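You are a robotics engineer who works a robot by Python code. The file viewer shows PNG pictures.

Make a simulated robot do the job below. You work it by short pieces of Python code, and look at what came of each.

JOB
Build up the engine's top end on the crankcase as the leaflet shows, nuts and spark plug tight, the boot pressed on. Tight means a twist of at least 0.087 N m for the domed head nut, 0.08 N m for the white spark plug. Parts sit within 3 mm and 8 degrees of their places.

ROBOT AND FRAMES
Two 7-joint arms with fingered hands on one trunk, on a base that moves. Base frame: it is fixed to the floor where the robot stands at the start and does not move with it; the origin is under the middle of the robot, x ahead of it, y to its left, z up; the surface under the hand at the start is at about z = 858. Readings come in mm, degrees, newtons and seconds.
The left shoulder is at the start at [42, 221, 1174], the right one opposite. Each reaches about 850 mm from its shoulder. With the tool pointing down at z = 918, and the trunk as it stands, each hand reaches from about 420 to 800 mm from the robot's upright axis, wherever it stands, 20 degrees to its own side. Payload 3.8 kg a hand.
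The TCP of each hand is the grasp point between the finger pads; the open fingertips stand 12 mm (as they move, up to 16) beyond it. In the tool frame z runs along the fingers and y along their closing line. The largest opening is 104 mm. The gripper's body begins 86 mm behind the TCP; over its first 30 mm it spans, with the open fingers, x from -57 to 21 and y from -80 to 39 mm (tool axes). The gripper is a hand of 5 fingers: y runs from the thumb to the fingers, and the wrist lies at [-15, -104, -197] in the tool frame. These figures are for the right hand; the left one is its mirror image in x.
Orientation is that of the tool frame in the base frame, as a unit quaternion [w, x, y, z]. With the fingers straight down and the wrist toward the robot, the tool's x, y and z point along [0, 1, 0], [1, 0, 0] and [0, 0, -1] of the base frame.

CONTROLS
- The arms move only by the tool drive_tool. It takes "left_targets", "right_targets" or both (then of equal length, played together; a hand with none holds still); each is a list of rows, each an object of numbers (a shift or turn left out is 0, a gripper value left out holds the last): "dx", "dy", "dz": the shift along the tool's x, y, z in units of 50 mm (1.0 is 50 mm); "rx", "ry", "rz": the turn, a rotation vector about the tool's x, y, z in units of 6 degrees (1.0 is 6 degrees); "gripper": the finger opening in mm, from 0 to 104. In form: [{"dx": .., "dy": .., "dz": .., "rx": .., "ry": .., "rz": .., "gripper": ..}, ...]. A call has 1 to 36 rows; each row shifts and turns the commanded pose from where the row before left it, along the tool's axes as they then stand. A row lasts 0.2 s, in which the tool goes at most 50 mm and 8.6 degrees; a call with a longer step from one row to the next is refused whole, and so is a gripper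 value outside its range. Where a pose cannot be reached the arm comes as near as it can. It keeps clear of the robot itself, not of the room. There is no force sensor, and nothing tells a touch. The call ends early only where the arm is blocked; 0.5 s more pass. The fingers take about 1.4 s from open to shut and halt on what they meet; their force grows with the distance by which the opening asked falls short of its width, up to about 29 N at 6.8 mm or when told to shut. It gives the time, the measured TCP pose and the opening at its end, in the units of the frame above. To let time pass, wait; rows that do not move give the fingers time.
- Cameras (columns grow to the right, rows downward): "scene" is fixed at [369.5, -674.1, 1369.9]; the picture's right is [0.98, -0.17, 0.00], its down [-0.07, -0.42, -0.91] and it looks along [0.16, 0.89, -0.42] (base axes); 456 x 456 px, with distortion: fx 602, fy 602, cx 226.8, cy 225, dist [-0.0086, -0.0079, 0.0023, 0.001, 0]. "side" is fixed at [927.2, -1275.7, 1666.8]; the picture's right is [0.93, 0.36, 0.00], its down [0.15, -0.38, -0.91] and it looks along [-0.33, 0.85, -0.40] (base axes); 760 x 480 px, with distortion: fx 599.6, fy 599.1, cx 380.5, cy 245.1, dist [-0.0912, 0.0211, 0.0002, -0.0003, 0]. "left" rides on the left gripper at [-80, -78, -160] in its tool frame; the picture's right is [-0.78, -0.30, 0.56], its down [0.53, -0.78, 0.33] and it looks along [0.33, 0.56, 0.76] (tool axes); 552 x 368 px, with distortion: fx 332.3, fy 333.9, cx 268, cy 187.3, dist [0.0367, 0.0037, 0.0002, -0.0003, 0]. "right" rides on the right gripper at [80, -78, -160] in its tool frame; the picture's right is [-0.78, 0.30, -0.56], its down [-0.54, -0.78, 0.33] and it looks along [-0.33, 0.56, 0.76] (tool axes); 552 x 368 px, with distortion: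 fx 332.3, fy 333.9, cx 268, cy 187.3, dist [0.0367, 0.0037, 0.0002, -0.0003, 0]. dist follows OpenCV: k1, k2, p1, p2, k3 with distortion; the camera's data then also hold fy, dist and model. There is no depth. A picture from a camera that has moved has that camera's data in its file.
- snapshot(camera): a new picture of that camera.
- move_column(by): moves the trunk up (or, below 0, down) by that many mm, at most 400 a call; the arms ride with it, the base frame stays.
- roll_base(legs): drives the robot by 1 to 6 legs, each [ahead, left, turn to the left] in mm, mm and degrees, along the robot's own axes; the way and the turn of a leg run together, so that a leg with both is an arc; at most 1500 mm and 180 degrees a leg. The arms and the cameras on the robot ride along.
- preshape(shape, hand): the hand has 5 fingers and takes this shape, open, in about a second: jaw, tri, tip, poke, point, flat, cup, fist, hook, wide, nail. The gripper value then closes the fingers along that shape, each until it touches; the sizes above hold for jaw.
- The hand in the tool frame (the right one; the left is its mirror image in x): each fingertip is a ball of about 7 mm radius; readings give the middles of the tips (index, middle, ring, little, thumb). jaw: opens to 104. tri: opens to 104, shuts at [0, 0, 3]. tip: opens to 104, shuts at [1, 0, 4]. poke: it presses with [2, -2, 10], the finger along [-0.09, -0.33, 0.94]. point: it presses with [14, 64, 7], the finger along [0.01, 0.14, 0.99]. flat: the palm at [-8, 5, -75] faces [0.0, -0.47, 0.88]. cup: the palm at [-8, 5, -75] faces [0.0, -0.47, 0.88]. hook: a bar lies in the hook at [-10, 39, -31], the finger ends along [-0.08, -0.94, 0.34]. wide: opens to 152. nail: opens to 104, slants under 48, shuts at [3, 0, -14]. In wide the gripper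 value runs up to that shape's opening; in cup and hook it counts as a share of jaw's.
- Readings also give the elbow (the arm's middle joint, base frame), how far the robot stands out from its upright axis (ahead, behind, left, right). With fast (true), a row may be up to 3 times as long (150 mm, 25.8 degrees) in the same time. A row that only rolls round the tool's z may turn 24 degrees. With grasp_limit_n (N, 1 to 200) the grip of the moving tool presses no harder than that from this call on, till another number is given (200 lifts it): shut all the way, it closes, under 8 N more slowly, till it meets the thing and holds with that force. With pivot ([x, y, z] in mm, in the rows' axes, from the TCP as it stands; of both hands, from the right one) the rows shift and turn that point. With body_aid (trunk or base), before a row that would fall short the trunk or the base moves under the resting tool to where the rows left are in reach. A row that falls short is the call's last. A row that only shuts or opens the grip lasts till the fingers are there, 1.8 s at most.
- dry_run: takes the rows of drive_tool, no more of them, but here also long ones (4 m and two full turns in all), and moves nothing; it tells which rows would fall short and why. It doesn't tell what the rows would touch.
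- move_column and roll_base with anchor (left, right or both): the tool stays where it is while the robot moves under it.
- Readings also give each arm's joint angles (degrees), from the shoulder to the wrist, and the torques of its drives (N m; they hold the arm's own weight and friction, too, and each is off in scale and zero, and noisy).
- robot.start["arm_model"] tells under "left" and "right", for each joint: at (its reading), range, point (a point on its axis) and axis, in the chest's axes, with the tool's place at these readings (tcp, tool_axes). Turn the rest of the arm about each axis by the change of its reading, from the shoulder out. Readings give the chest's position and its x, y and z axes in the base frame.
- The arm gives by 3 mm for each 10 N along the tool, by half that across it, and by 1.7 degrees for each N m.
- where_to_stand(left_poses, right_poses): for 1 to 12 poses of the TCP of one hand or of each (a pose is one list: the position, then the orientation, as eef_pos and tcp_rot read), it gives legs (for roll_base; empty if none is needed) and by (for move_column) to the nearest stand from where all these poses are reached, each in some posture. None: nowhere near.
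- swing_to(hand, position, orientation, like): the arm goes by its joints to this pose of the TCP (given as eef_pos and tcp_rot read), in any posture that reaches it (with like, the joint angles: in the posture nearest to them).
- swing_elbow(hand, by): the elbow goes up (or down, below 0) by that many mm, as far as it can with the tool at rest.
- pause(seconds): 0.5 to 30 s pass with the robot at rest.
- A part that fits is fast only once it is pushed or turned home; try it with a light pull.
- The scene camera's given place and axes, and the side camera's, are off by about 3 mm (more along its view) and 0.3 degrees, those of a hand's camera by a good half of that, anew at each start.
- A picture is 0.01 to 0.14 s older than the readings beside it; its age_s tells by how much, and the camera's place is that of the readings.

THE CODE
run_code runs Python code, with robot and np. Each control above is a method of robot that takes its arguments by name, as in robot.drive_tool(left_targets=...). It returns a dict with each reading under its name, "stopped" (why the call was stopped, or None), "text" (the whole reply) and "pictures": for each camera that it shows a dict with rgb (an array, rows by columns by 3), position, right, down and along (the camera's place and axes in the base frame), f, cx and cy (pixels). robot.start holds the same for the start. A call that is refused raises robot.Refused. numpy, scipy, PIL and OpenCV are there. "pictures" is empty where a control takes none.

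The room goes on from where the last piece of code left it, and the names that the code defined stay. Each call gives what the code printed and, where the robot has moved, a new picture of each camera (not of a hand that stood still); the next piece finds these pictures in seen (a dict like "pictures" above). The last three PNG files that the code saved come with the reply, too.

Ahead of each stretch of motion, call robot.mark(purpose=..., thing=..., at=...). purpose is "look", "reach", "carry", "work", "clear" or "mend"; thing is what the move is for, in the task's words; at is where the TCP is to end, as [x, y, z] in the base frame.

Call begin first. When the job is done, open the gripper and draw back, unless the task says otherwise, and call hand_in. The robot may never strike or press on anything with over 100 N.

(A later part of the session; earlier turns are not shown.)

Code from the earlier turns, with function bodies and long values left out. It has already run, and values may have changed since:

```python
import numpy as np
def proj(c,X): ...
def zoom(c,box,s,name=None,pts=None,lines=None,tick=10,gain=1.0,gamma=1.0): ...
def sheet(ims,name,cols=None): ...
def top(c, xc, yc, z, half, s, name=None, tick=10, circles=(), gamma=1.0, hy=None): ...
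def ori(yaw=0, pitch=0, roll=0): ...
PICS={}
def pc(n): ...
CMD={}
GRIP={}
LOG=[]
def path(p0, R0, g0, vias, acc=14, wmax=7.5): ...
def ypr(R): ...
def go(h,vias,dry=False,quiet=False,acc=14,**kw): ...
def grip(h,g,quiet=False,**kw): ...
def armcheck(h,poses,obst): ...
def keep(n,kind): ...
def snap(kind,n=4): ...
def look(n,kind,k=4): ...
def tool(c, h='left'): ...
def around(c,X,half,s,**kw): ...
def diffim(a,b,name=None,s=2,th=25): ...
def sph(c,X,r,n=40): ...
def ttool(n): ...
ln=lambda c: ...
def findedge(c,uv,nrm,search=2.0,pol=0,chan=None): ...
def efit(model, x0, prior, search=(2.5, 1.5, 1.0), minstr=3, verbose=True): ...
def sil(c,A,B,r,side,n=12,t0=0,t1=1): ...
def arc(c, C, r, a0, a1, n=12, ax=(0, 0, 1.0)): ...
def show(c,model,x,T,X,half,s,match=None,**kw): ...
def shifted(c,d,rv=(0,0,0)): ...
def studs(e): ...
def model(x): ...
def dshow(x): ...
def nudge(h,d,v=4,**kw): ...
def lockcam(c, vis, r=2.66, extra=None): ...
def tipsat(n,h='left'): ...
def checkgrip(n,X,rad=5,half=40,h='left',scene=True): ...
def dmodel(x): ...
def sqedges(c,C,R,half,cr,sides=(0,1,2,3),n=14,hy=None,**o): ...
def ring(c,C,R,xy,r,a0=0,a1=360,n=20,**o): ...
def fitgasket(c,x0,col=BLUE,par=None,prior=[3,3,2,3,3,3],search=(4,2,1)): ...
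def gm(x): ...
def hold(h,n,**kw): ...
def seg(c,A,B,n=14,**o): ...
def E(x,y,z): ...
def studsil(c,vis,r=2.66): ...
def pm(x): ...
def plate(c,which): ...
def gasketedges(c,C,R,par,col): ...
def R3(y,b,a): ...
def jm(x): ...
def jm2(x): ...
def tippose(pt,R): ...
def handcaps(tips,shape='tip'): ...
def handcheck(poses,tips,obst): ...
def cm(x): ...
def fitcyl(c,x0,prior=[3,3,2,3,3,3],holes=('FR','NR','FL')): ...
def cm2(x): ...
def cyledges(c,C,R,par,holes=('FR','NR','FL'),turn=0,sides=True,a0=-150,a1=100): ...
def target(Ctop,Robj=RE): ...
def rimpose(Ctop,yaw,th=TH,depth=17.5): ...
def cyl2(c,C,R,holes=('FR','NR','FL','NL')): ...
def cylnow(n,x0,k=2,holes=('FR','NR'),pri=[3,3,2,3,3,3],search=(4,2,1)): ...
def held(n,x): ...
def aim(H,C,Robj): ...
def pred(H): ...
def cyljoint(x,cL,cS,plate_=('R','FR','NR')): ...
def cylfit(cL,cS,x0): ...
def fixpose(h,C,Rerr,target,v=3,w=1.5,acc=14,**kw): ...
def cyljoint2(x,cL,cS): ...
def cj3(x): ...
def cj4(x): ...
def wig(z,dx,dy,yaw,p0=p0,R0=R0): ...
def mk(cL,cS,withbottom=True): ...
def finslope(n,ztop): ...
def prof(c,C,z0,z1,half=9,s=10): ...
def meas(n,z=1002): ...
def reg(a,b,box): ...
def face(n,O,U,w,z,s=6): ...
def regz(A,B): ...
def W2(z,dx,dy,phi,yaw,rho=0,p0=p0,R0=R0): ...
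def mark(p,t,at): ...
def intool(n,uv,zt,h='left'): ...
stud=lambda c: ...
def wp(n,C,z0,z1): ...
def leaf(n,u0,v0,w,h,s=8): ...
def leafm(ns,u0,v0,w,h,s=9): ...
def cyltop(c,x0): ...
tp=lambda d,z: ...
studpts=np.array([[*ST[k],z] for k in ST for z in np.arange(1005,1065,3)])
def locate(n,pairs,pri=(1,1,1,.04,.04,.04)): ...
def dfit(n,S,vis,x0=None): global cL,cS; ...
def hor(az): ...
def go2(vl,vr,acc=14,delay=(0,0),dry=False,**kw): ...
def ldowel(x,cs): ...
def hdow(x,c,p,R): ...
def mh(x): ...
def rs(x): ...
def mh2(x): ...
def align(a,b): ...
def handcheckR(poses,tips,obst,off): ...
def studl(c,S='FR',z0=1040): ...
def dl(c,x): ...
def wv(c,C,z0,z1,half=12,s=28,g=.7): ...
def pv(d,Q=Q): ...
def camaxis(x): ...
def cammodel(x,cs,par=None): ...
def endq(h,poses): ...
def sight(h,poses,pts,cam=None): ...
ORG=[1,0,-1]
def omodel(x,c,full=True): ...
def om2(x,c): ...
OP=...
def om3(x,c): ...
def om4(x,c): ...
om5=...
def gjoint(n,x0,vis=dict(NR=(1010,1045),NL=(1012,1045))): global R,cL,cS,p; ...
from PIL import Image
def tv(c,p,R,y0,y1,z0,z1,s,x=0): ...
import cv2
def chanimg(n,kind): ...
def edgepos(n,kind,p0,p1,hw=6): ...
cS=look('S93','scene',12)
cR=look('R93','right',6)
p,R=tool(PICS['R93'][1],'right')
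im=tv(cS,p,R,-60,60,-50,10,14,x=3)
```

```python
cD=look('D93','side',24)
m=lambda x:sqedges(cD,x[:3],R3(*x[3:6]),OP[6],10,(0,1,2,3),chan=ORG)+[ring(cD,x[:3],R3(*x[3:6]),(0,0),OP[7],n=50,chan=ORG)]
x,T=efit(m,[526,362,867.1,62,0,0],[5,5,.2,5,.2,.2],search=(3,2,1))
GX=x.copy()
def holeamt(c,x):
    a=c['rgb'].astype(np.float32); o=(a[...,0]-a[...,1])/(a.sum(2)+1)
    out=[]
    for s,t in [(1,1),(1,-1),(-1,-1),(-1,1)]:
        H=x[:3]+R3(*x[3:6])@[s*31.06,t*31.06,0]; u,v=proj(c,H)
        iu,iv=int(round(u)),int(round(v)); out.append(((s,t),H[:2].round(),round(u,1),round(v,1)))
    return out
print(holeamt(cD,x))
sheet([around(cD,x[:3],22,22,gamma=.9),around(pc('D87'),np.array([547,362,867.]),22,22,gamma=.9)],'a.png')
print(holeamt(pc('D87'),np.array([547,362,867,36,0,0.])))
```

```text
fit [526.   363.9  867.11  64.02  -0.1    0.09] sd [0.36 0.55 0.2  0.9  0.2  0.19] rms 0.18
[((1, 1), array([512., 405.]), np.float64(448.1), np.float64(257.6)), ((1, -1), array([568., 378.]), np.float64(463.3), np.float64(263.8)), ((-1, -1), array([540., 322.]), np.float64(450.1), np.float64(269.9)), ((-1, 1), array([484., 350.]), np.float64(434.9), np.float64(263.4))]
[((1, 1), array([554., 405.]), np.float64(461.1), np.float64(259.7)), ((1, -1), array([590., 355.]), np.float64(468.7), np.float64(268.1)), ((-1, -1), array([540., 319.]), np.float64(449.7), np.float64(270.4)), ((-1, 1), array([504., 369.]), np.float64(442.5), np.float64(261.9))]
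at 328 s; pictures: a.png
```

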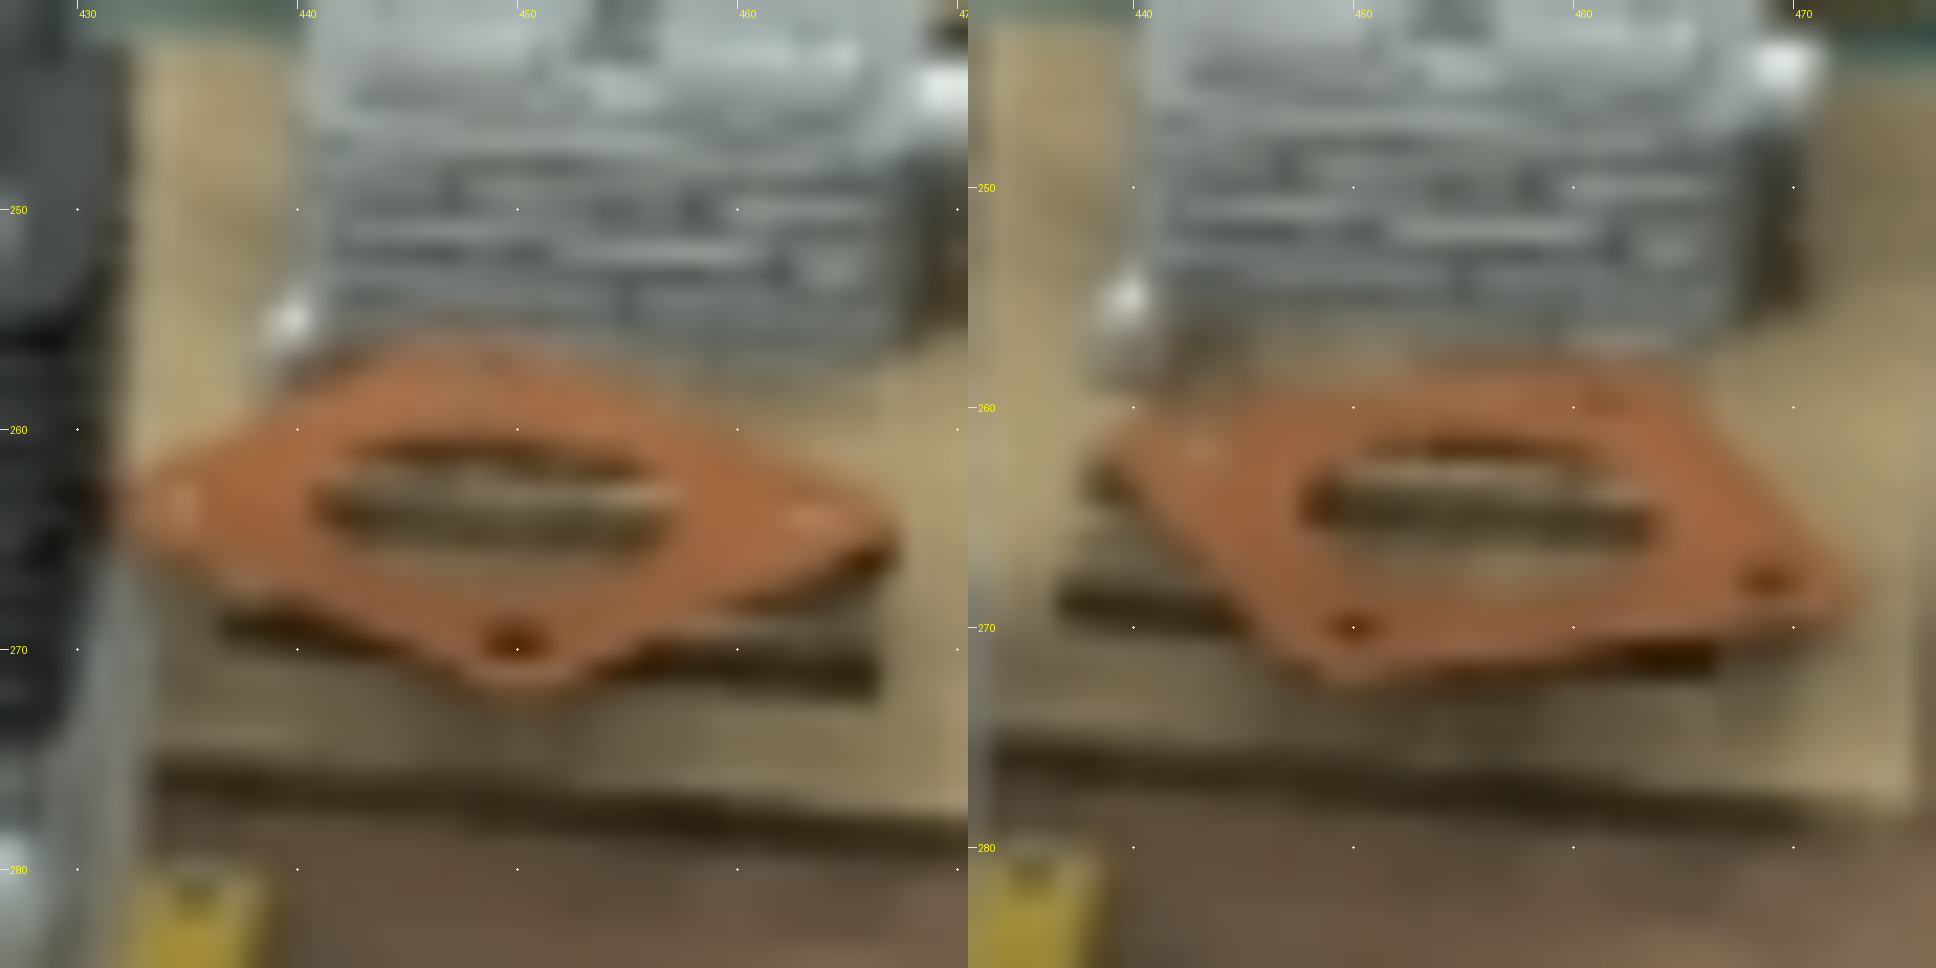

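```python
c=pc('L91'); c2=pc('L87')
def corners(x):
    return [(x[:3]+R3(*x[3:6])@[a*43.2,b*43.2,0])[:2] for a,b in [(1,1),(1,-1),(-1,-1),(-1,1)]]
u=np.array([np.cos(np.radians(-116)),np.sin(np.radians(-116))])
circ_=[(*(GX[:2]+s*50*u),7) for s in (1,-1)]+[(*(GX[:2]+s*50*np.array([u[1],-u[0]])),7) for s in (1,-1)]+[(*GX[:2],25)]+[(*q,1) for q in corners(GX)]
sheet([top(c,535,360,866,75,6,circles=circ_,gamma=.7),top(pc('L83'),535,360,866,75,6,circles=circ_,gamma=.7)],'a.png')
```

```text
at 328 s; pictures: a.png
```

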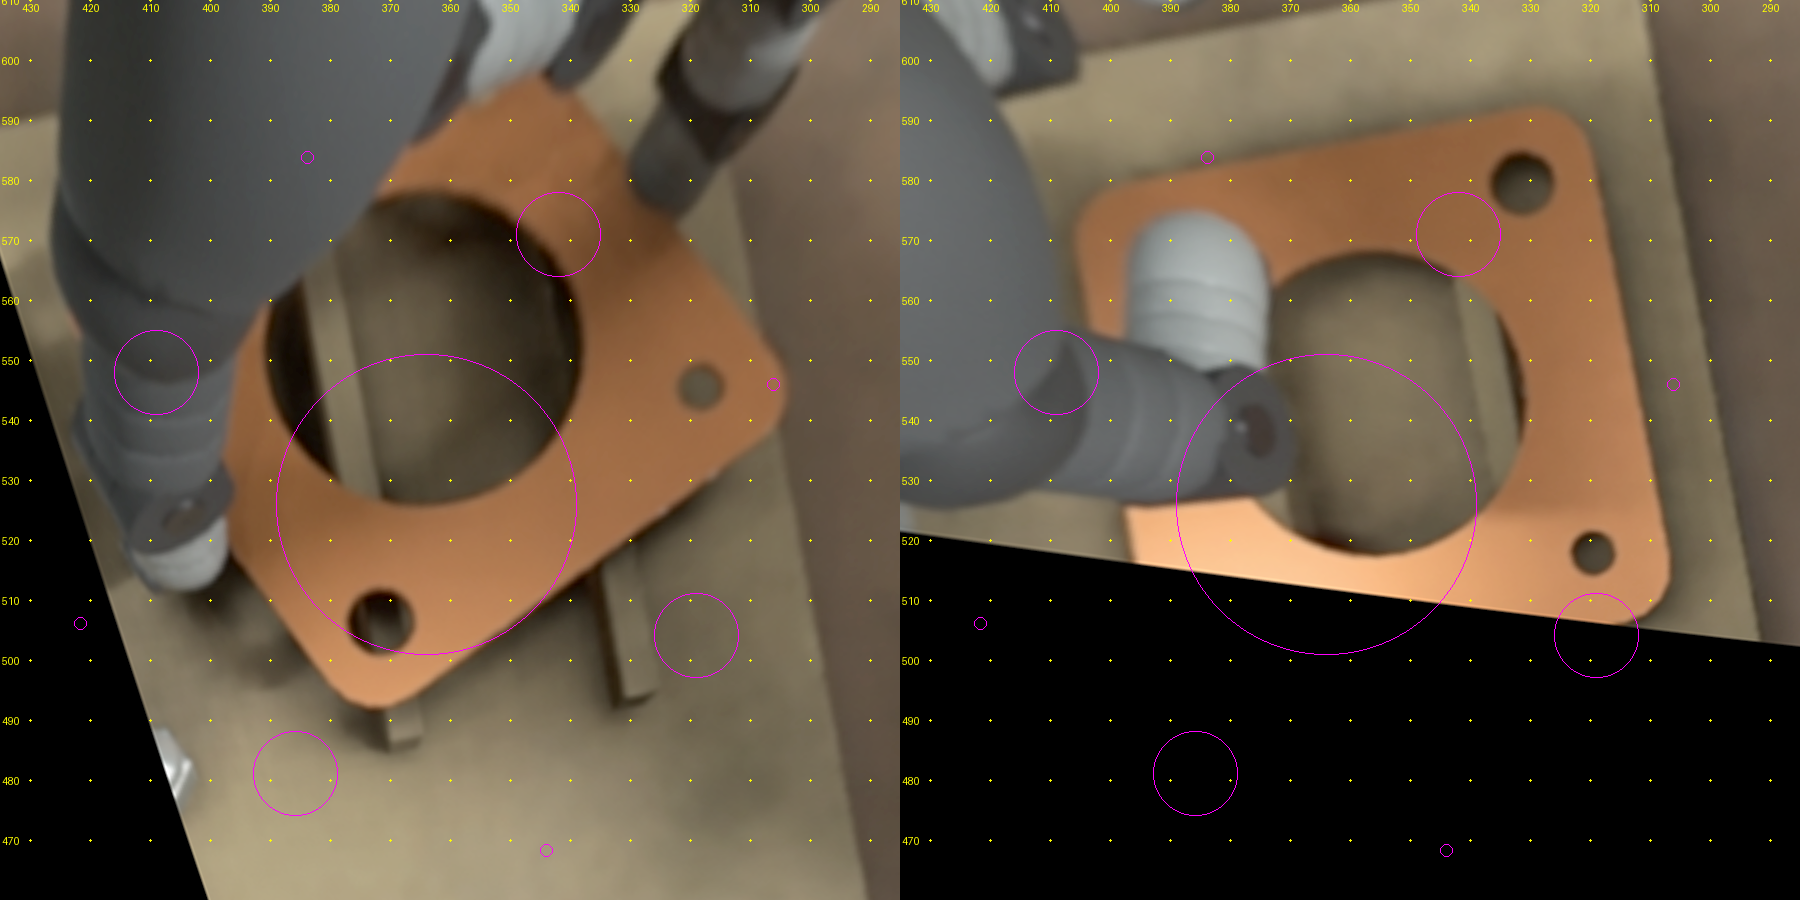

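```python
mark('mend','orange head gasket',[526,364,867])
vias=[dict(p=np.array([480,205,1095.]),R=ori(-84,-1,0),g=80,v=25),dict(p=np.array([520,335,1040.]),R=ori(-108,-1,0),g=96,v=40),dict(p=np.array([525.5,362.5,930.]),R=ori(-116,-1,0),v=36),dict(p=np.array([525.5,362.5,879.]),R=ori(-116,-1,0),v=18)]
r=go('left',vias,dry=True)
print(r if isinstance(r,str) else (r.get('text') if isinstance(r,dict) else r))
ps=path(*CMD['left'],GRIP['left'],vias)
print(len(ps)); print(np.array([q[0] for q in ps]).round(0)[:10])
tips=np.array([[0,50,3],[9,-3,-47],[25,-7,-55],[36,-9,-62],[1,-50,2.]])
print(handcheck(ps,tips,np.vstack([studpts]) if not callable(studpts) else studpts()))
```

```text
13 rows: every row is in reach
left fingertips at the last pose, as now bent (base frame): [[507.0, 327.0, 877.0], [535.0, 364.0, 927.0], [551.0, 359.0, 936.0], [562.0, 356.0, 942.0], [546.0, 402.0, 878.0]]
every row is in reach
left fingertips at the last pose, as now bent (base frame): [[507.0, 327.0, 877.0], [535.0, 364.0, 927.0], [551.0, 359.0, 936.0], [562.0, 356.0, 942.0], [546.0, 402.0, 878.0]]
13
[[ 476.  187. 1082.]
 [ 480.  205. 1091.]
 [ 488.  232. 1084.]
 [ 499.  266. 1069.]
 [ 509.  300. 1055.]
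 [ 518.  329. 1037.]
 [ 522.  343. 1008.]
 [ 523.  351.  975.]
 [ 525.  359.  944.]
 [ 525.  362.  924.]]
(np.float64(-0.9), 3, 2, array([ 499.,  217., 1062.]))
at 328 s; pictures: scene, side
```

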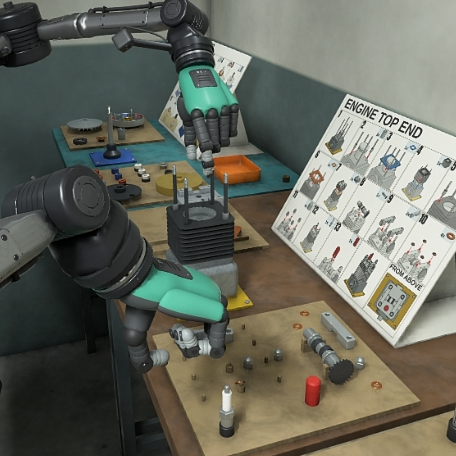

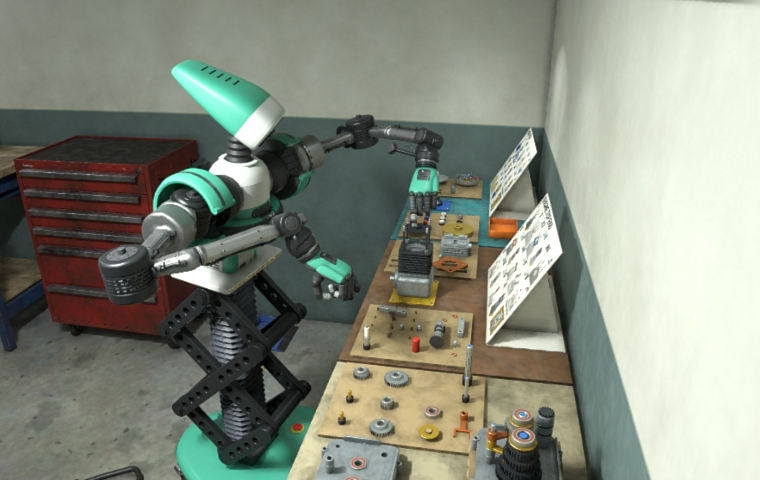

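```python
vias=[dict(p=np.array([480,205,1097.]),R=ori(-83,-1,0),g=78,v=25),dict(p=np.array([503,290,1092.]),R=ori(-97,-1,0),g=90,v=40),dict(p=np.array([523,355,1010.]),R=ori(-112,-1,0),g=96,v=40),dict(p=np.array([525.5,362.5,930.]),R=ori(-116,-1,0),v=36),dict(p=np.array([525.5,362.5,879.]),R=ori(-116,-1,0),v=18)]
ps=path(*CMD['left'],GRIP['left'],vias)
SP=np.vstack([studpts]) if not callable(studpts) else studpts()
hc=handcheck(ps,tips,SP); print(hc)
if hc[0]>8:
    go('left',vias)
    cL=look('L94','left',6); p,R=tool(PICS['L94'][1]); print(p,ypr(R))
    m=lambda x:om5(x,cL); x,T=efit(m,[526,364,867.1,-26,0,0],[3,3,2,2,1,1],search=(6,3,1.5,1)); print(x,'in tool',R.T@(x[:3]-p))
    show(cL,m,x,T,x[:3],130,4,gamma=.8).save('a.png')
```

```text
(np.float64(21.4), 3, 2, array([ 499.,  217., 1062.]))
left t 330.7 cmd [525.5 362.5 879. ] read-cmd [1.9 2.8 0.9] rot [-0.08 -0.11  0.34] ypr [-115.65    0.97    0.13] w 93.6 stop None
   q [92.7, 46.5, -103.3, 46.0, 131.1, -94.0, -119.6] tq [15.51, 1.58, 4.55, -0.26, 0.57, -0.29, 0.01] chest [3.8, -0.8, 1178.3]
   tips [[-0.5, 50.4, 4.7], [9.2, -3.3, -46.7], [24.9, -6.8, -55.4], [36.1, -8.7, -62.5], [-0.4, -55.8, 2.2]]
[525.57 364.   881.58] [-115.65    0.95    0.11]
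fit [524.43 366.28 868.61 -27.98   1.93  -0.1 ] sd [0.06 0.26 0.37 0.21 0.26 0.24] rms 0.25
[524.43 366.28 868.61 -27.98   1.93  -0.1 ] in tool [-2.04 -1.34 12.98]
at 331 s; pictures: scene, left, side, a.png
```

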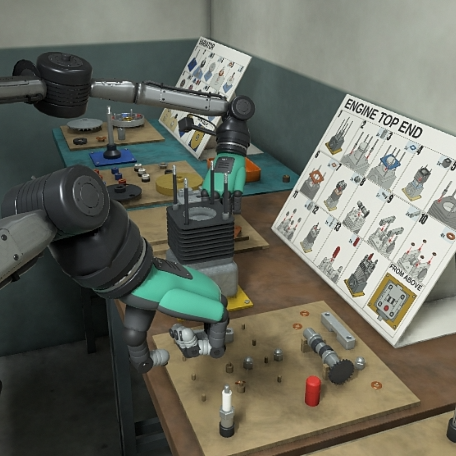

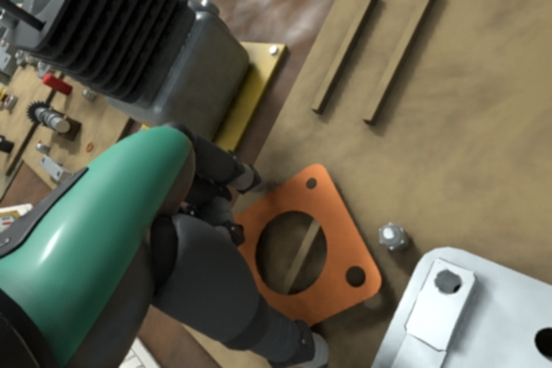

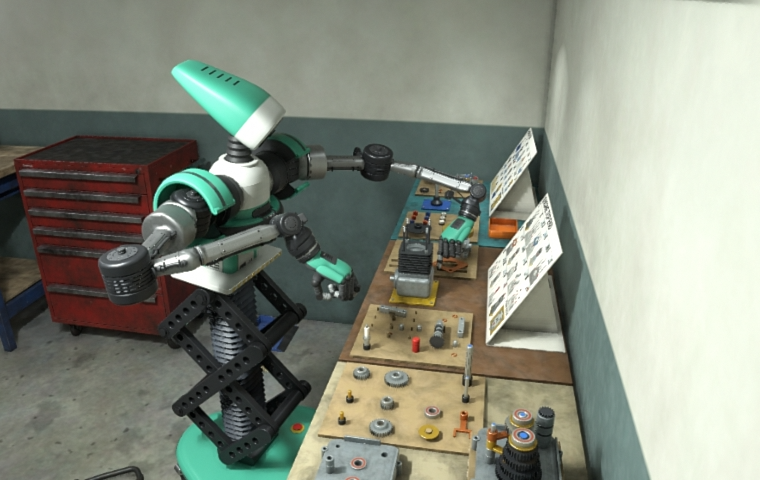

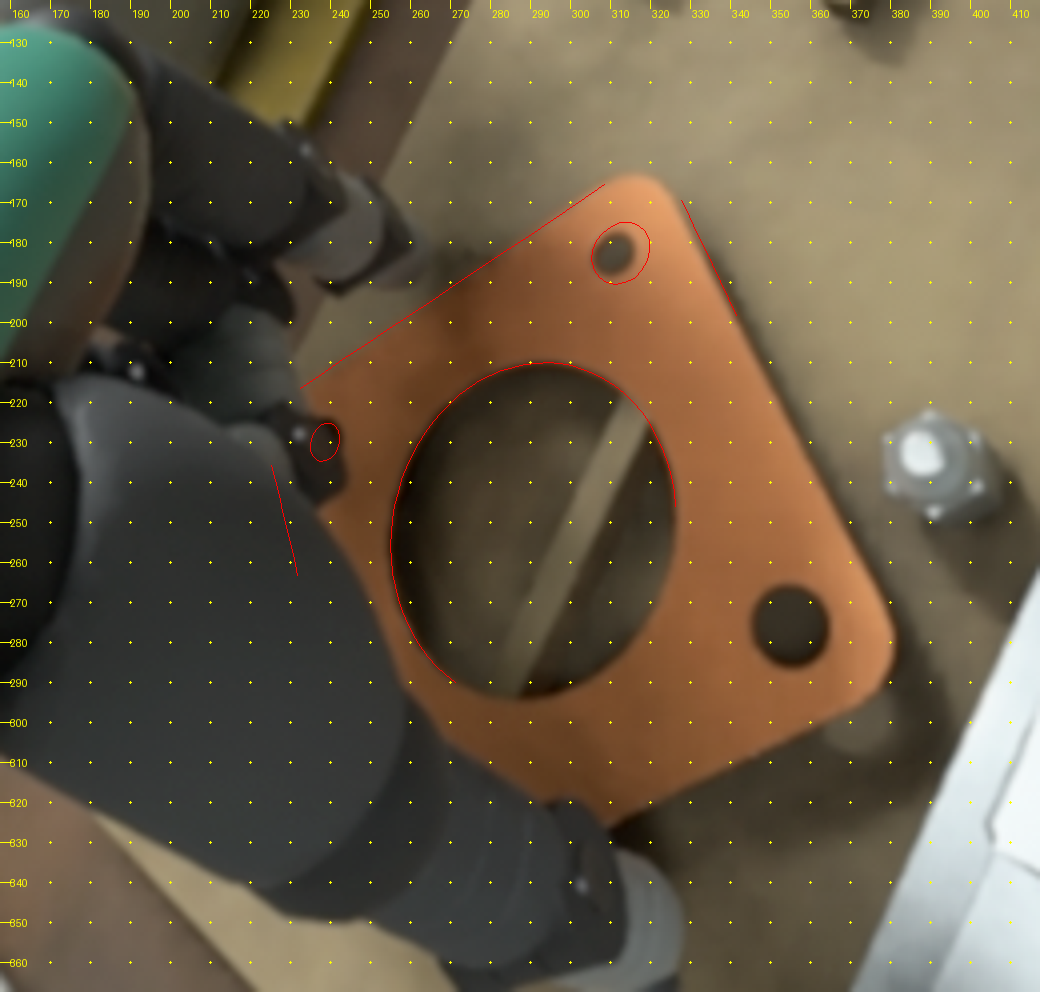

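```python
def om6(x,c):
    C=x[:3]; R=R3(*x[3:6]); h=31.06; o=dict(chan=ORG); H=OP[6]
    def ln(a,b,n=10): return (c,C+np.linspace([*a,0],[*b,0],n)@R.T,o)
    return [ln((H,-32),(H,-12)),ln((H,10),(H,24),6),ln((-32,-H),(32,-H),24),ln((-H,-32),(-H,-14)),ring(c,C,R,(0,0),OP[7],-180,60,n=40,**o),ring(c,C,R,(h,-h),OP[9],**o),ring(c,C,R,(-h,-h),OP[8],**o)]
m=lambda x:om6(x,cL); x,T=efit(m,[524.4,366.3,868,-117,0,0],[3,3,2,2,1,1],search=(4,3,1.5,1)); print(x,'in tool',R.T@(x[:3]-p),'yaw rel',x[3]-ypr(R)[0])
show(cL,m,x,T,x[:3],130,4,gamma=.8).save('a.png')
for n,x0 in [('L90',[547.5,364,866,-54,0,0]),('L91',[547.5,364,877,-54,0,0])]:
    c=pc(n); p_,R_=tool(PICS[n][1]); x_,T_=efit(lambda x:om6(x,c),x0,[3,3,2,2,1,1],search=(4,3,1.5,1)); print(n,'in tool',R_.T@(x_[:3]-p_),(R_.T@R3(*x_[3:6]))[:,2])
print(ori(-116,1.3,0)[2])
```

```text
fit [ 524.55  365.13  866.83 -116.35   -0.2    -0.87] sd [0.03 0.14 0.28 0.08 0.21 0.18] rms 0.24
[ 524.55  365.13  866.83 -116.35   -0.2    -0.87] in tool [-1.44 -0.33 14.75] yaw rel -0.6998412215944825
fit [546.67 364.52 866.68 -53.82   0.45  -0.99] sd [0.16 0.07 0.3  0.09 0.22 0.19] rms 0.36
L90 in tool [-0.17 -1.76  2.39] [ 0.02  0.02 -1.  ]
fit [544.89 365.66 876.06 -53.57   0.26  -1.14] sd [0.16 0.07 0.29 0.08 0.21 0.16] rms 0.30
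L91 in tool [-0.23 -2.02  2.09] [ 0.02  0.03 -1.  ]
[ 0.    0.02 -1.  ]
at 331 s; pictures: a.png
```

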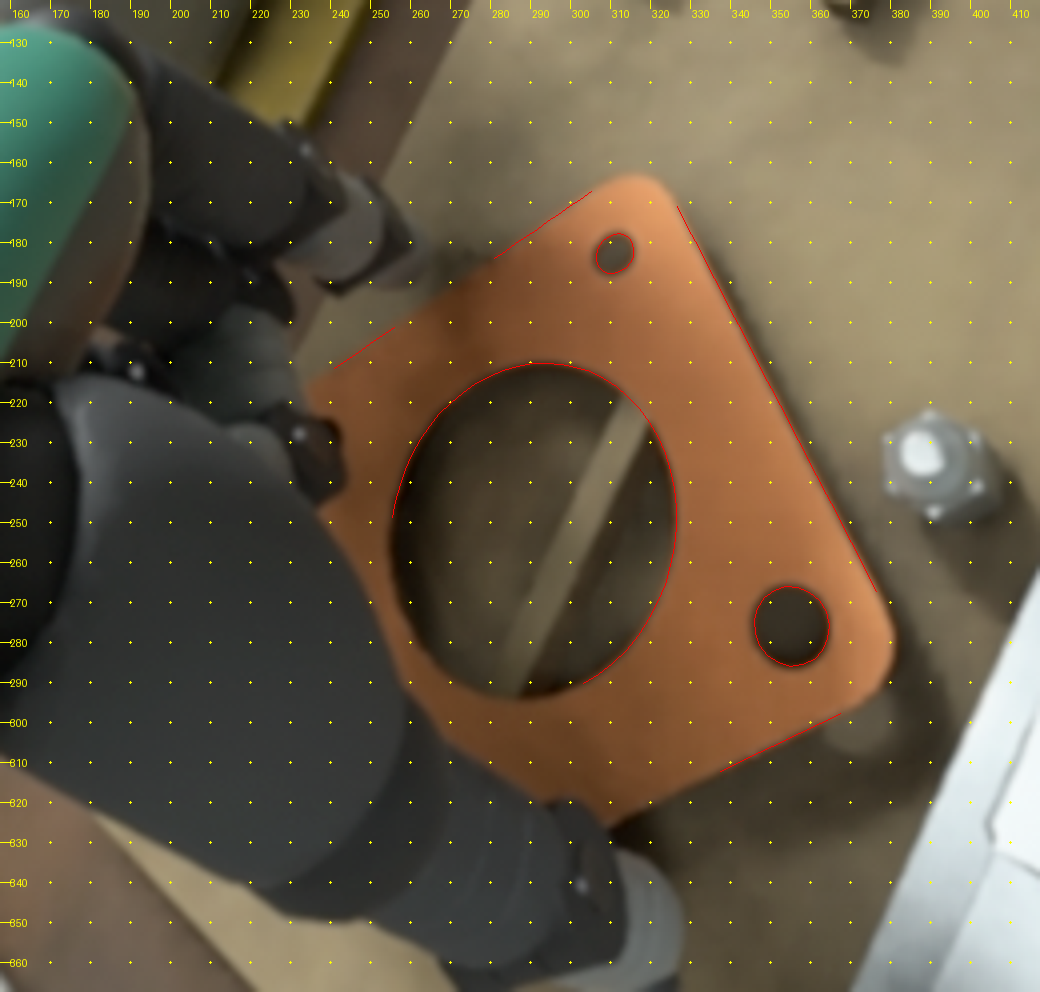

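```python
pc0,Rc0=CMD['left']
d=R@np.array([-1.44+0.1,-0.33+1.5,14.75-2.2+1.6])
print(d)
Rn=ori(-116.7,1.2,0)
tgt=pc0+d
go('left',[dict(p=np.array([tgt[0],tgt[1],875.]),R=Rn,v=4,w=2.5),dict(p=tgt,v=5)],acc=5)
cL=look('L95','left',6); p,R=tool(PICS['L95'][1]); x,T=efit(lambda x:om6(x,cL),x,[3,3,2,2,1,1],search=(4,3,1.5,1)); print('in tool',R.T@(x[:3]-p),(R.T@R3(*x[3:6]))[:,2],'yaw rel',x[3]-ypr(R)[0])
zoom(cL,(195,125,385,368),4,gamma=.6,tick=20).save('a.png')
```

```text
[ -1.59  -0.27 -14.17]
left t 332.0 cmd [523.91 362.23 864.83] read-cmd [0.99 3.77 2.47] rot [ 0.4   0.09 -0.01] ypr [-116.71   -0.89   -0.26] w 91.4 stop None
   q [90.0, 43.8, -102.4, 40.5, 131.9, -96.2, -123.1] tq [14.48, 1.88, 3.44, -0.36, 0.34, -0.18, -0.03] chest [3.3, -1.2, 1178.4]
   tips [[0.0, 56.1, 3.0], [9.2, -3.3, -46.7], [24.9, -6.8, -55.4], [36.1, -8.7, -62.5], [0.3, -56.8, 2.3]]
fit [ 524.77  363.68  866.74 -116.28    0.17   -0.78] sd [0.03 0.16 0.29 0.08 0.2  0.2 ] rms 0.28
in tool [ 0.42 -2.03  0.83] [ 0.01  0.02 -1.  ] yaw rel 0.44639125497562304
at 332 s; pictures: scene, left, side, a.png
```

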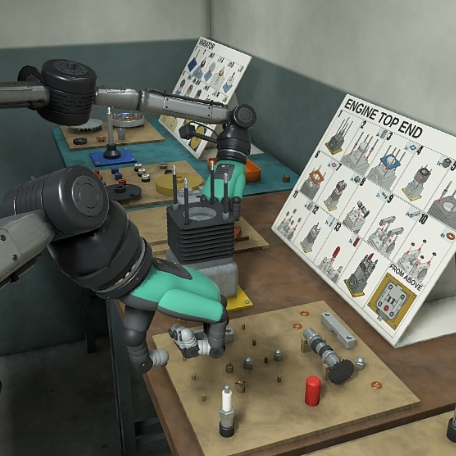

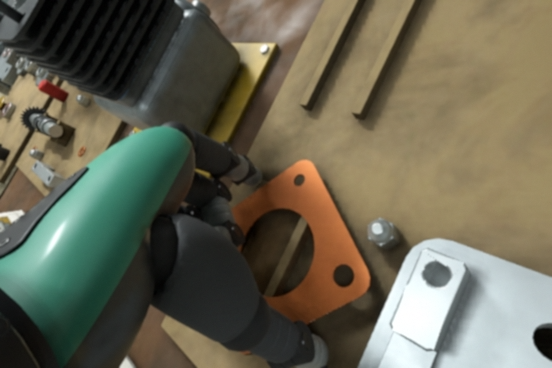

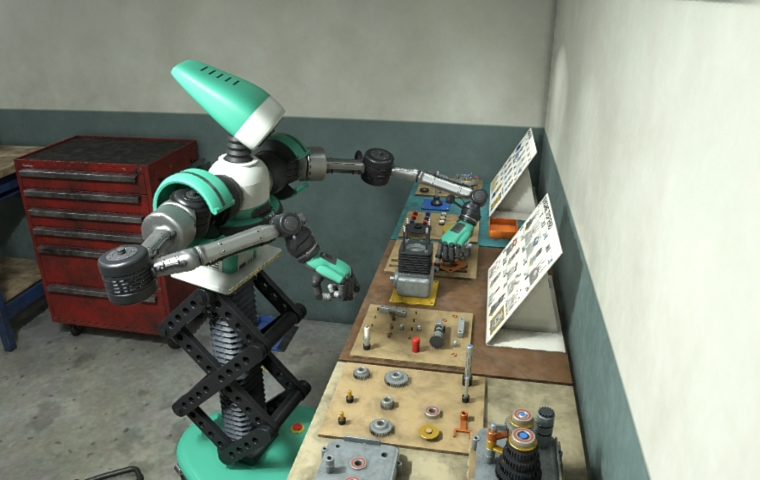

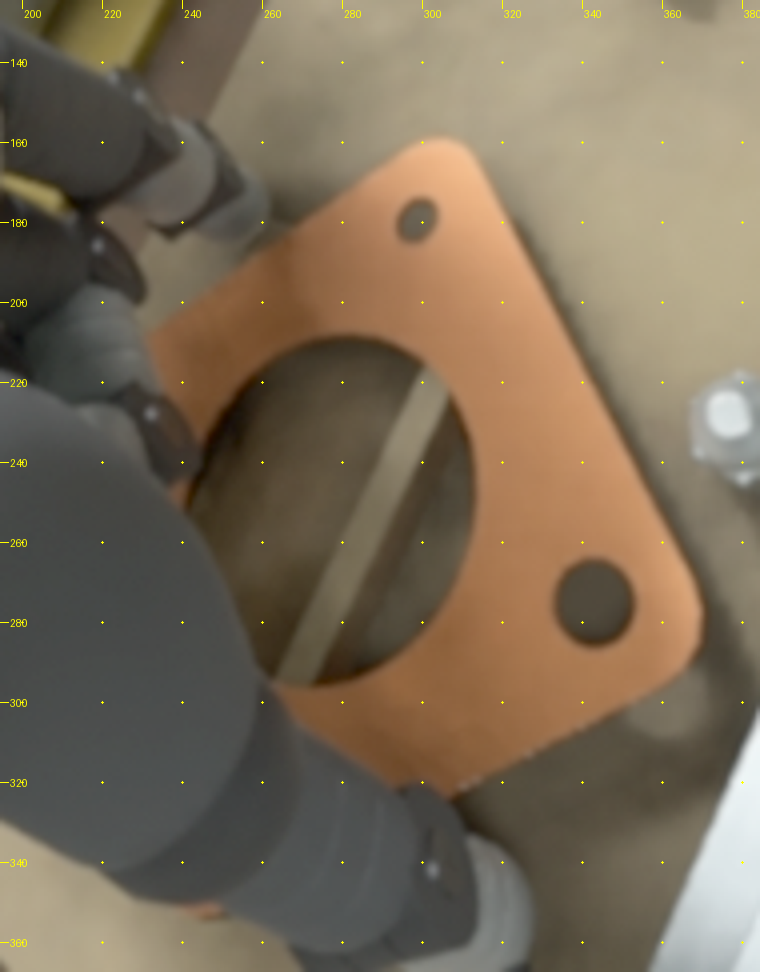

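```python
grip('left',74,grasp_limit_n=4)
hold('left',5)
def gchk(n,x0,save=True):
    global cL,p,R
    cL=look('L'+n,'left',6); p,R=tool(PICS['L'+n][1]); x,T=efit(lambda x:om6(x,cL),x0,[3,3,2,2,2,2],search=(4,3,1.5,1),verbose=False)
    print('g',x,'in tool',R.T@(x[:3]-p),np.round((R.T@R3(*x[3:6]))[:,2],3),'yaw rel %.2f'%(x[3]-ypr(R)[0]))
    return x
x=gchk('96',x)
def cmpf(ns):
    sheet([zoom(pc(n),(275,295,345,365),8,gamma=.6,tick=10) for n in ns],'b.png')
    sheet([zoom(pc(n),(215,135,285,205),8,gamma=.6,tick=10) for n in ns],'c.png')
cmpf(['L22','L91','L96'])
```

```text
left t 333.0 cmd [523.91 362.23 864.83] read-cmd [1.19 1.47 3.47] rot [ 0.57 -0.18 -0.01] ypr [-116.71   -0.61   -0.09] w 80.7 stop None
   q [90.2, 44.1, -102.3, 41.2, 131.7, -95.8, -122.9] tq [12.76, 2.12, 3.34, -0.19, 0.29, -0.19, -0.06] chest [3.1, -0.5, 1176.3]
   tips [[0.7, 47.7, 4.3], [9.0, -2.8, -49.5], [25.2, -6.9, -56.5], [36.0, -8.2, -62.6], [0.2, -50.8, 1.4]]
left t 334.1 cmd [523.91 362.23 864.83] read-cmd [1.29 1.17 3.57] rot [ 0.57 -0.18 -0.01] ypr [-116.71   -0.61   -0.09] w 80.6 stop None
   q [90.2, 44.2, -102.3, 41.3, 131.8, -95.8, -122.8] tq [12.83, 1.98, 3.11, -0.49, 0.17, -0.33, -0.1] chest [3.2, -0.6, 1176.3]
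   tips [[1.9, 47.0, 3.7], [8.4, -3.3, -55.0], [25.3, -6.8, -62.0], [36.5, -6.3, -68.2], [0.2, -50.8, 1.4]]
g [ 524.29  364.4   866.57 -116.17    0.56   -1.16] in tool [-0.6  -1.43  1.67] [ 0.02  0.02 -1.  ] yaw rel 0.47
at 334 s; pictures: scene, left, side, b.png, c.png
```

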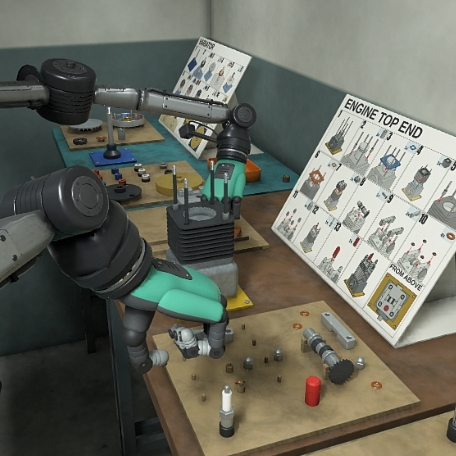

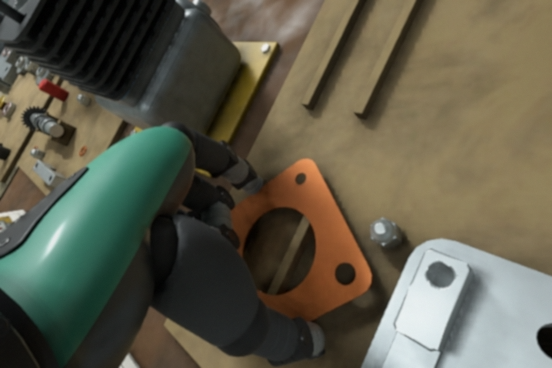

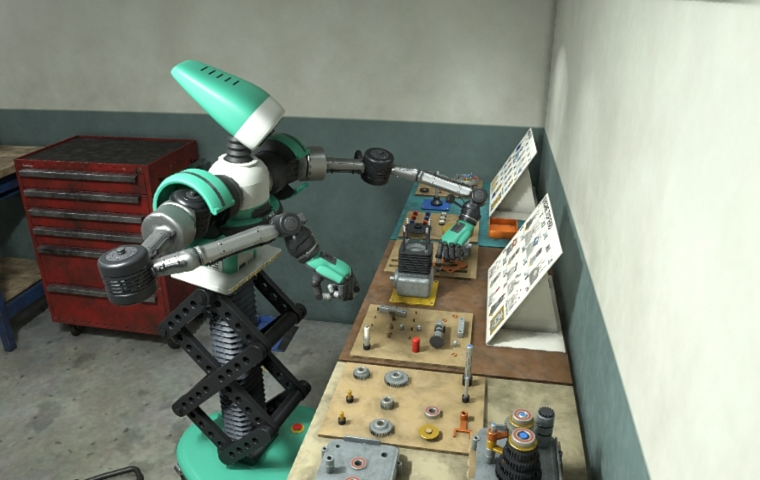

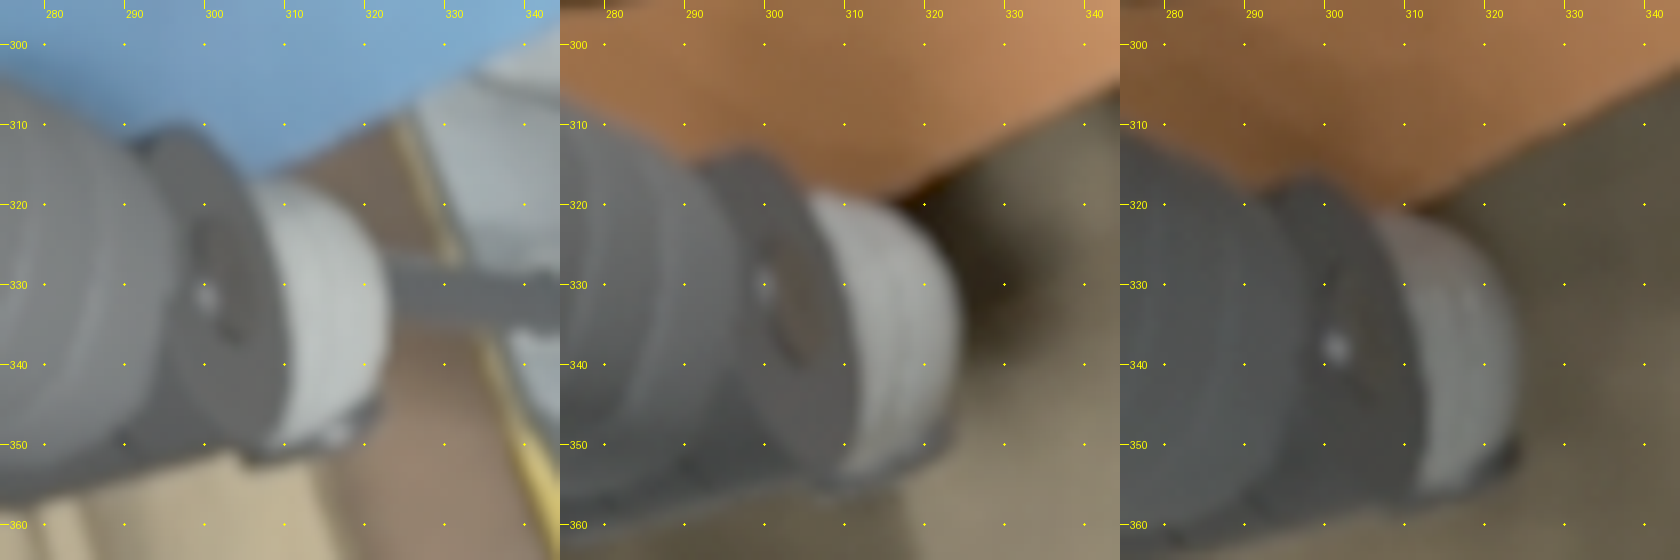

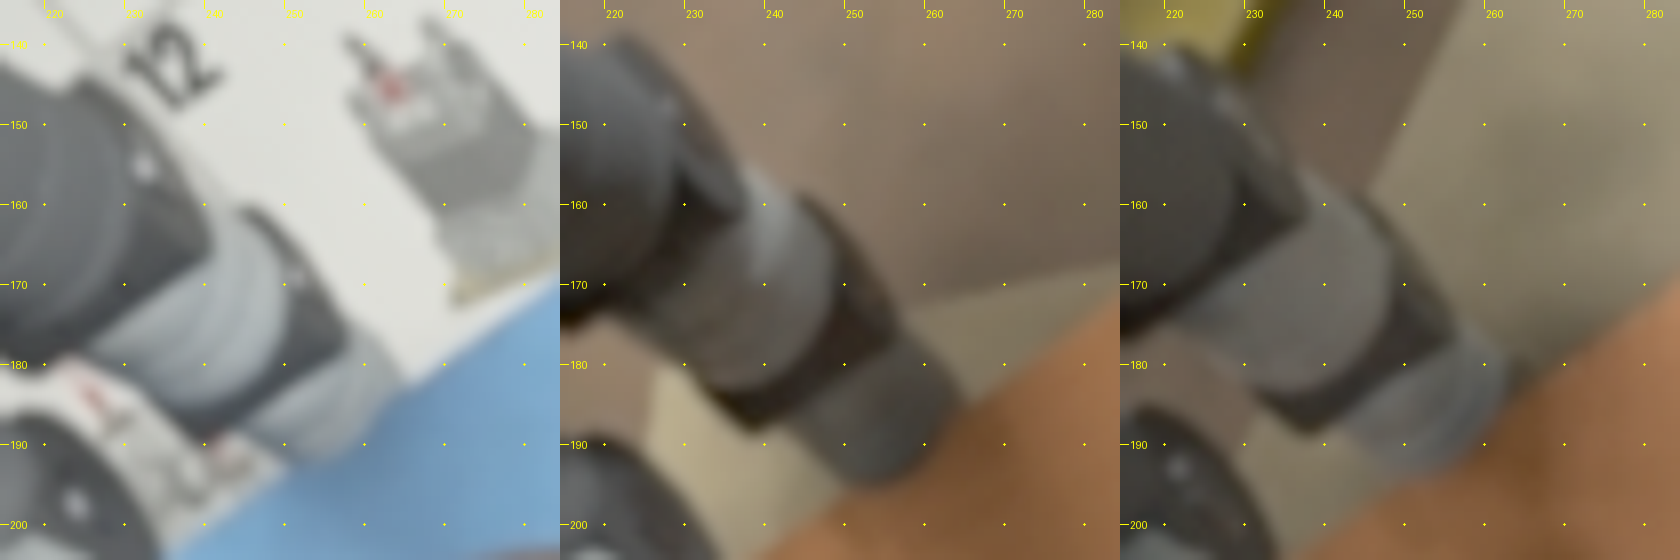

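```python
mark('carry','orange head gasket',[474,180,1048])
nudge('left',[0,0,14],v=4,acc=2)
x=gchk('97',x+[0,0,11,0,0,0])
cmpf(['L91','L96','L97'])
print(LOG[107][3]['left_fingertips'],LOG[108][3]['left_fingertips'],LOG[24][3]['left_fingertips'],LOG[95][3]['left_fingertips'],sep='\n')
```

```text
left t 335.5 cmd [523.91 362.23 878.83] read-cmd [-0.51  2.67  1.67] rot [ 0.06  0.17 -0.01] ypr [-116.71   -1.22   -0.18] w 81.8 stop None
   q [91.1, 45.1, -101.6, 42.4, 131.6, -97.0, -121.8] tq [16.03, 1.65, 4.38, -0.24, 0.67, -0.42, 0.0] chest [2.9, -1.1, 1177.2]
   tips [[-1.0, 47.8, 4.3], [8.4, -3.3, -55.0], [24.6, -6.1, -62.2], [36.5, -6.3, -68.2], [-1.3, -49.3, 2.9]]
g [ 522.92  365.18  877.02 -116.25   -0.19   -0.68] in tool [-1.21 -0.97  2.54] [ 0.01  0.02 -1.  ] yaw rel 0.43
[[0.0, 46.1, 3.9], [9.3, -3.0, -53.9], [23.9, -6.6, -59.9], [35.2, -7.9, -67.2], [0.4, -50.2, 3.0]]
[[0.0, 46.1, 3.9], [9.1, -2.6, -58.2], [25.5, -3.7, -65.2], [36.7, -5.4, -71.3], [0.4, -50.2, 3.0]]
[[0.1, 49.6, 4.8], [9.2, -3.8, -55.3], [24.5, -5.5, -62.2], [37.6, -7.0, -67.4], [0.6, -48.8, 4.0]]
[[0.0, 47.8, 5.1], [8.8, -4.4, -51.0], [25.0, -6.6, -58.9], [36.2, -7.1, -63.9], [0.0, -50.6, 2.9]]
at 336 s; pictures: scene, left, side, b.png, c.png
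```

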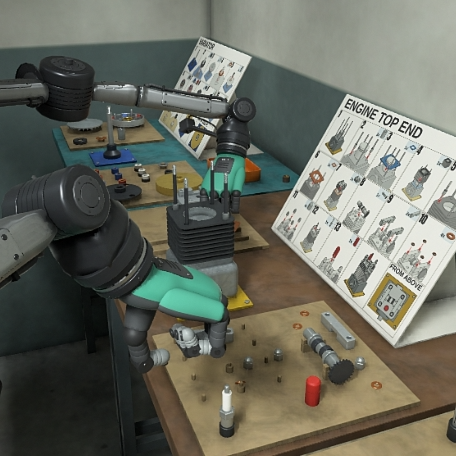

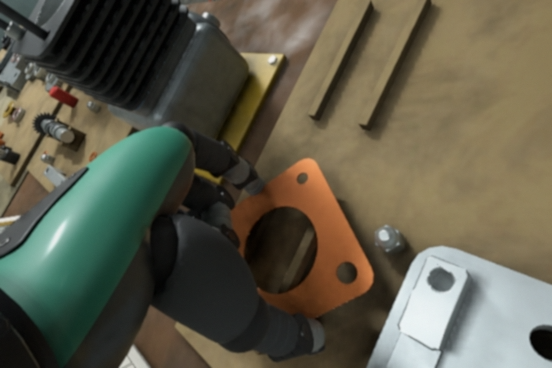

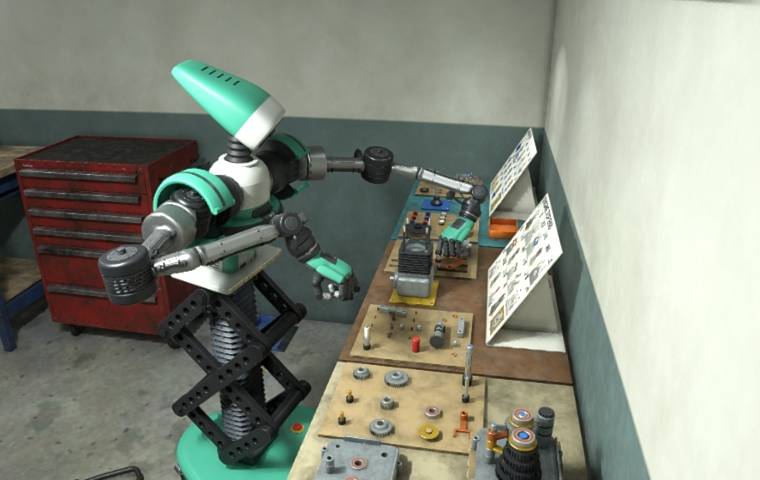

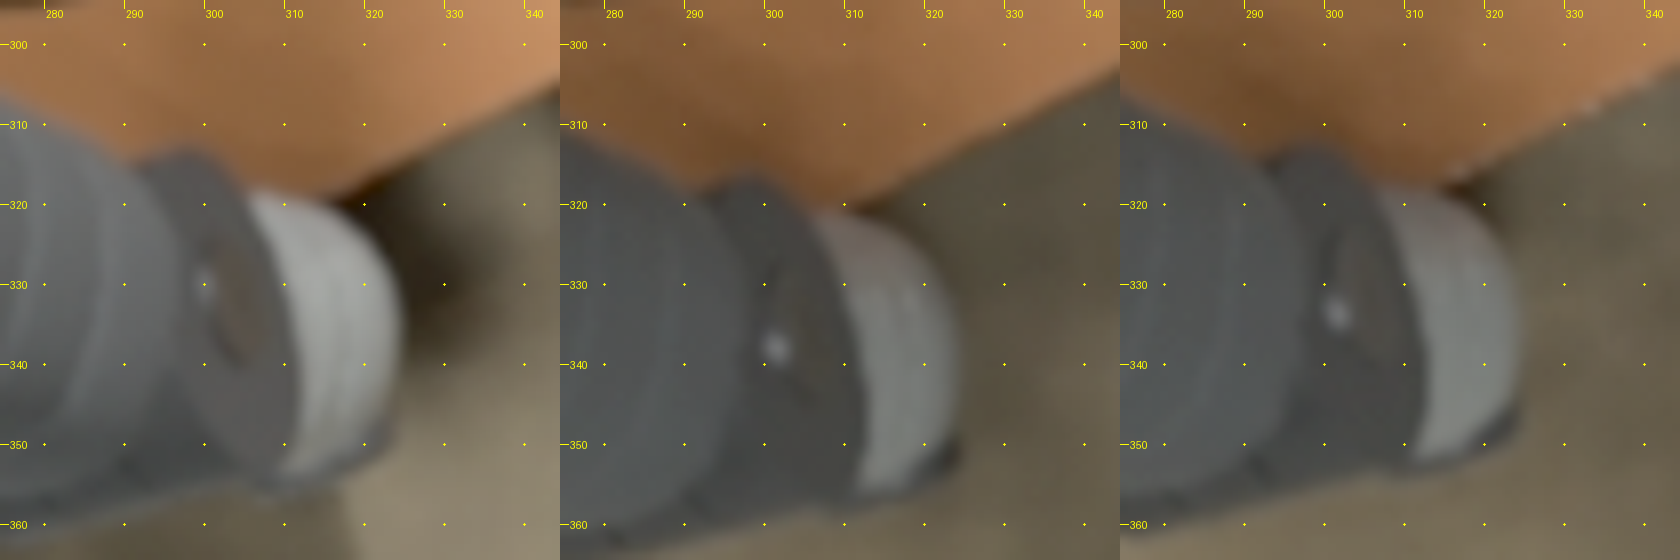

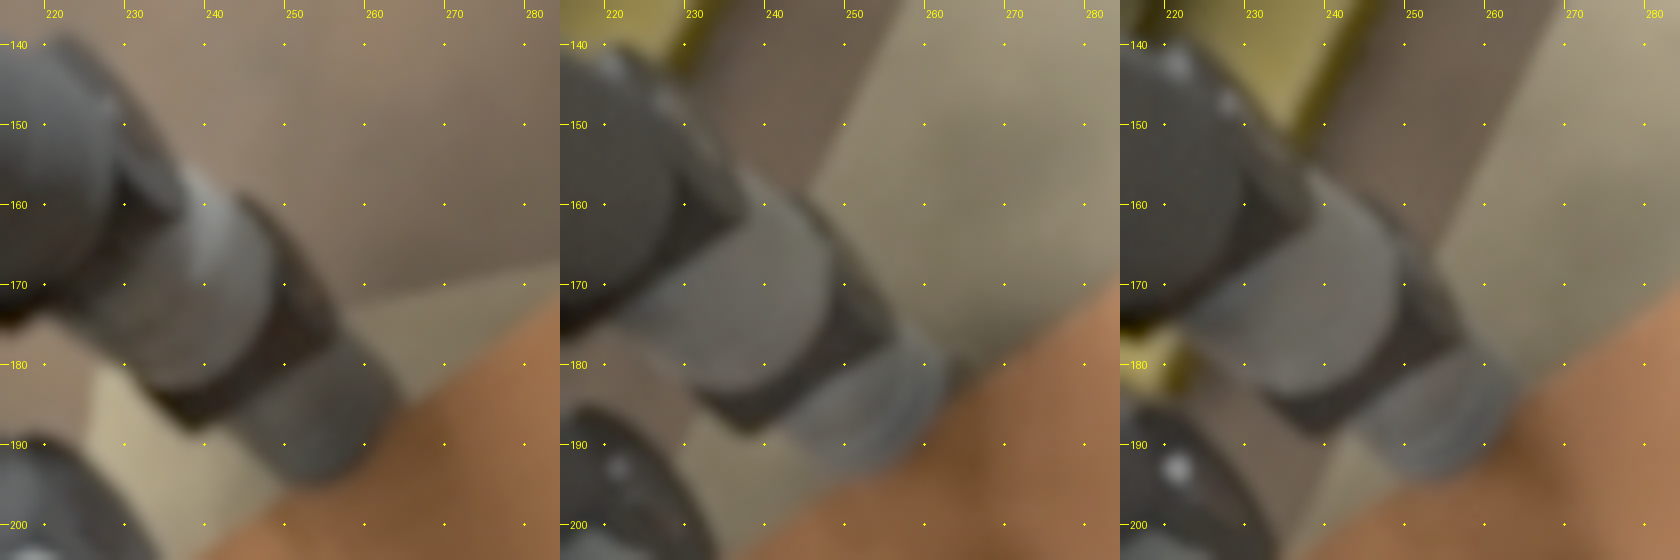

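```python
go('left',[dict(p=CMD['left'][0]+[3,-4,26],R=ori(-79.7,1.2,0),v=4,w=4)],acc=2)
x=gchk('98',x+[3,-4,26,37,0,0])
cmpf(['L96','L97','L98'])
```

```text
left t 338.2 cmd [526.91 358.23 904.83] read-cmd [2.29 2.37 0.17] rot [0.04 0.11 0.03] ypr [-79.67  -1.14  -0.1 ] w 83.9 stop None
   q [95.8, 62.8, -102.7, 68.2, 133.8, -71.0, -85.7] tq [13.26, 0.46, 5.9, -0.3, 0.76, 0.02, -0.01] chest [2.5, -0.2, 1180.3]
   tips [[0.9, 46.7, 3.4], [8.4, -3.3, -55.0], [24.6, -6.1, -62.2], [36.5, -6.3, -68.2], [-1.3, -49.3, 2.9]]
g [526.31 358.93 902.16 -78.1   -0.54   0.58] in tool [-0.89 -0.77  3.16] [-0.01  0.01 -1.  ] yaw rel 1.59
at 338 s; pictures: scene, left, side, b.png, c.png
```

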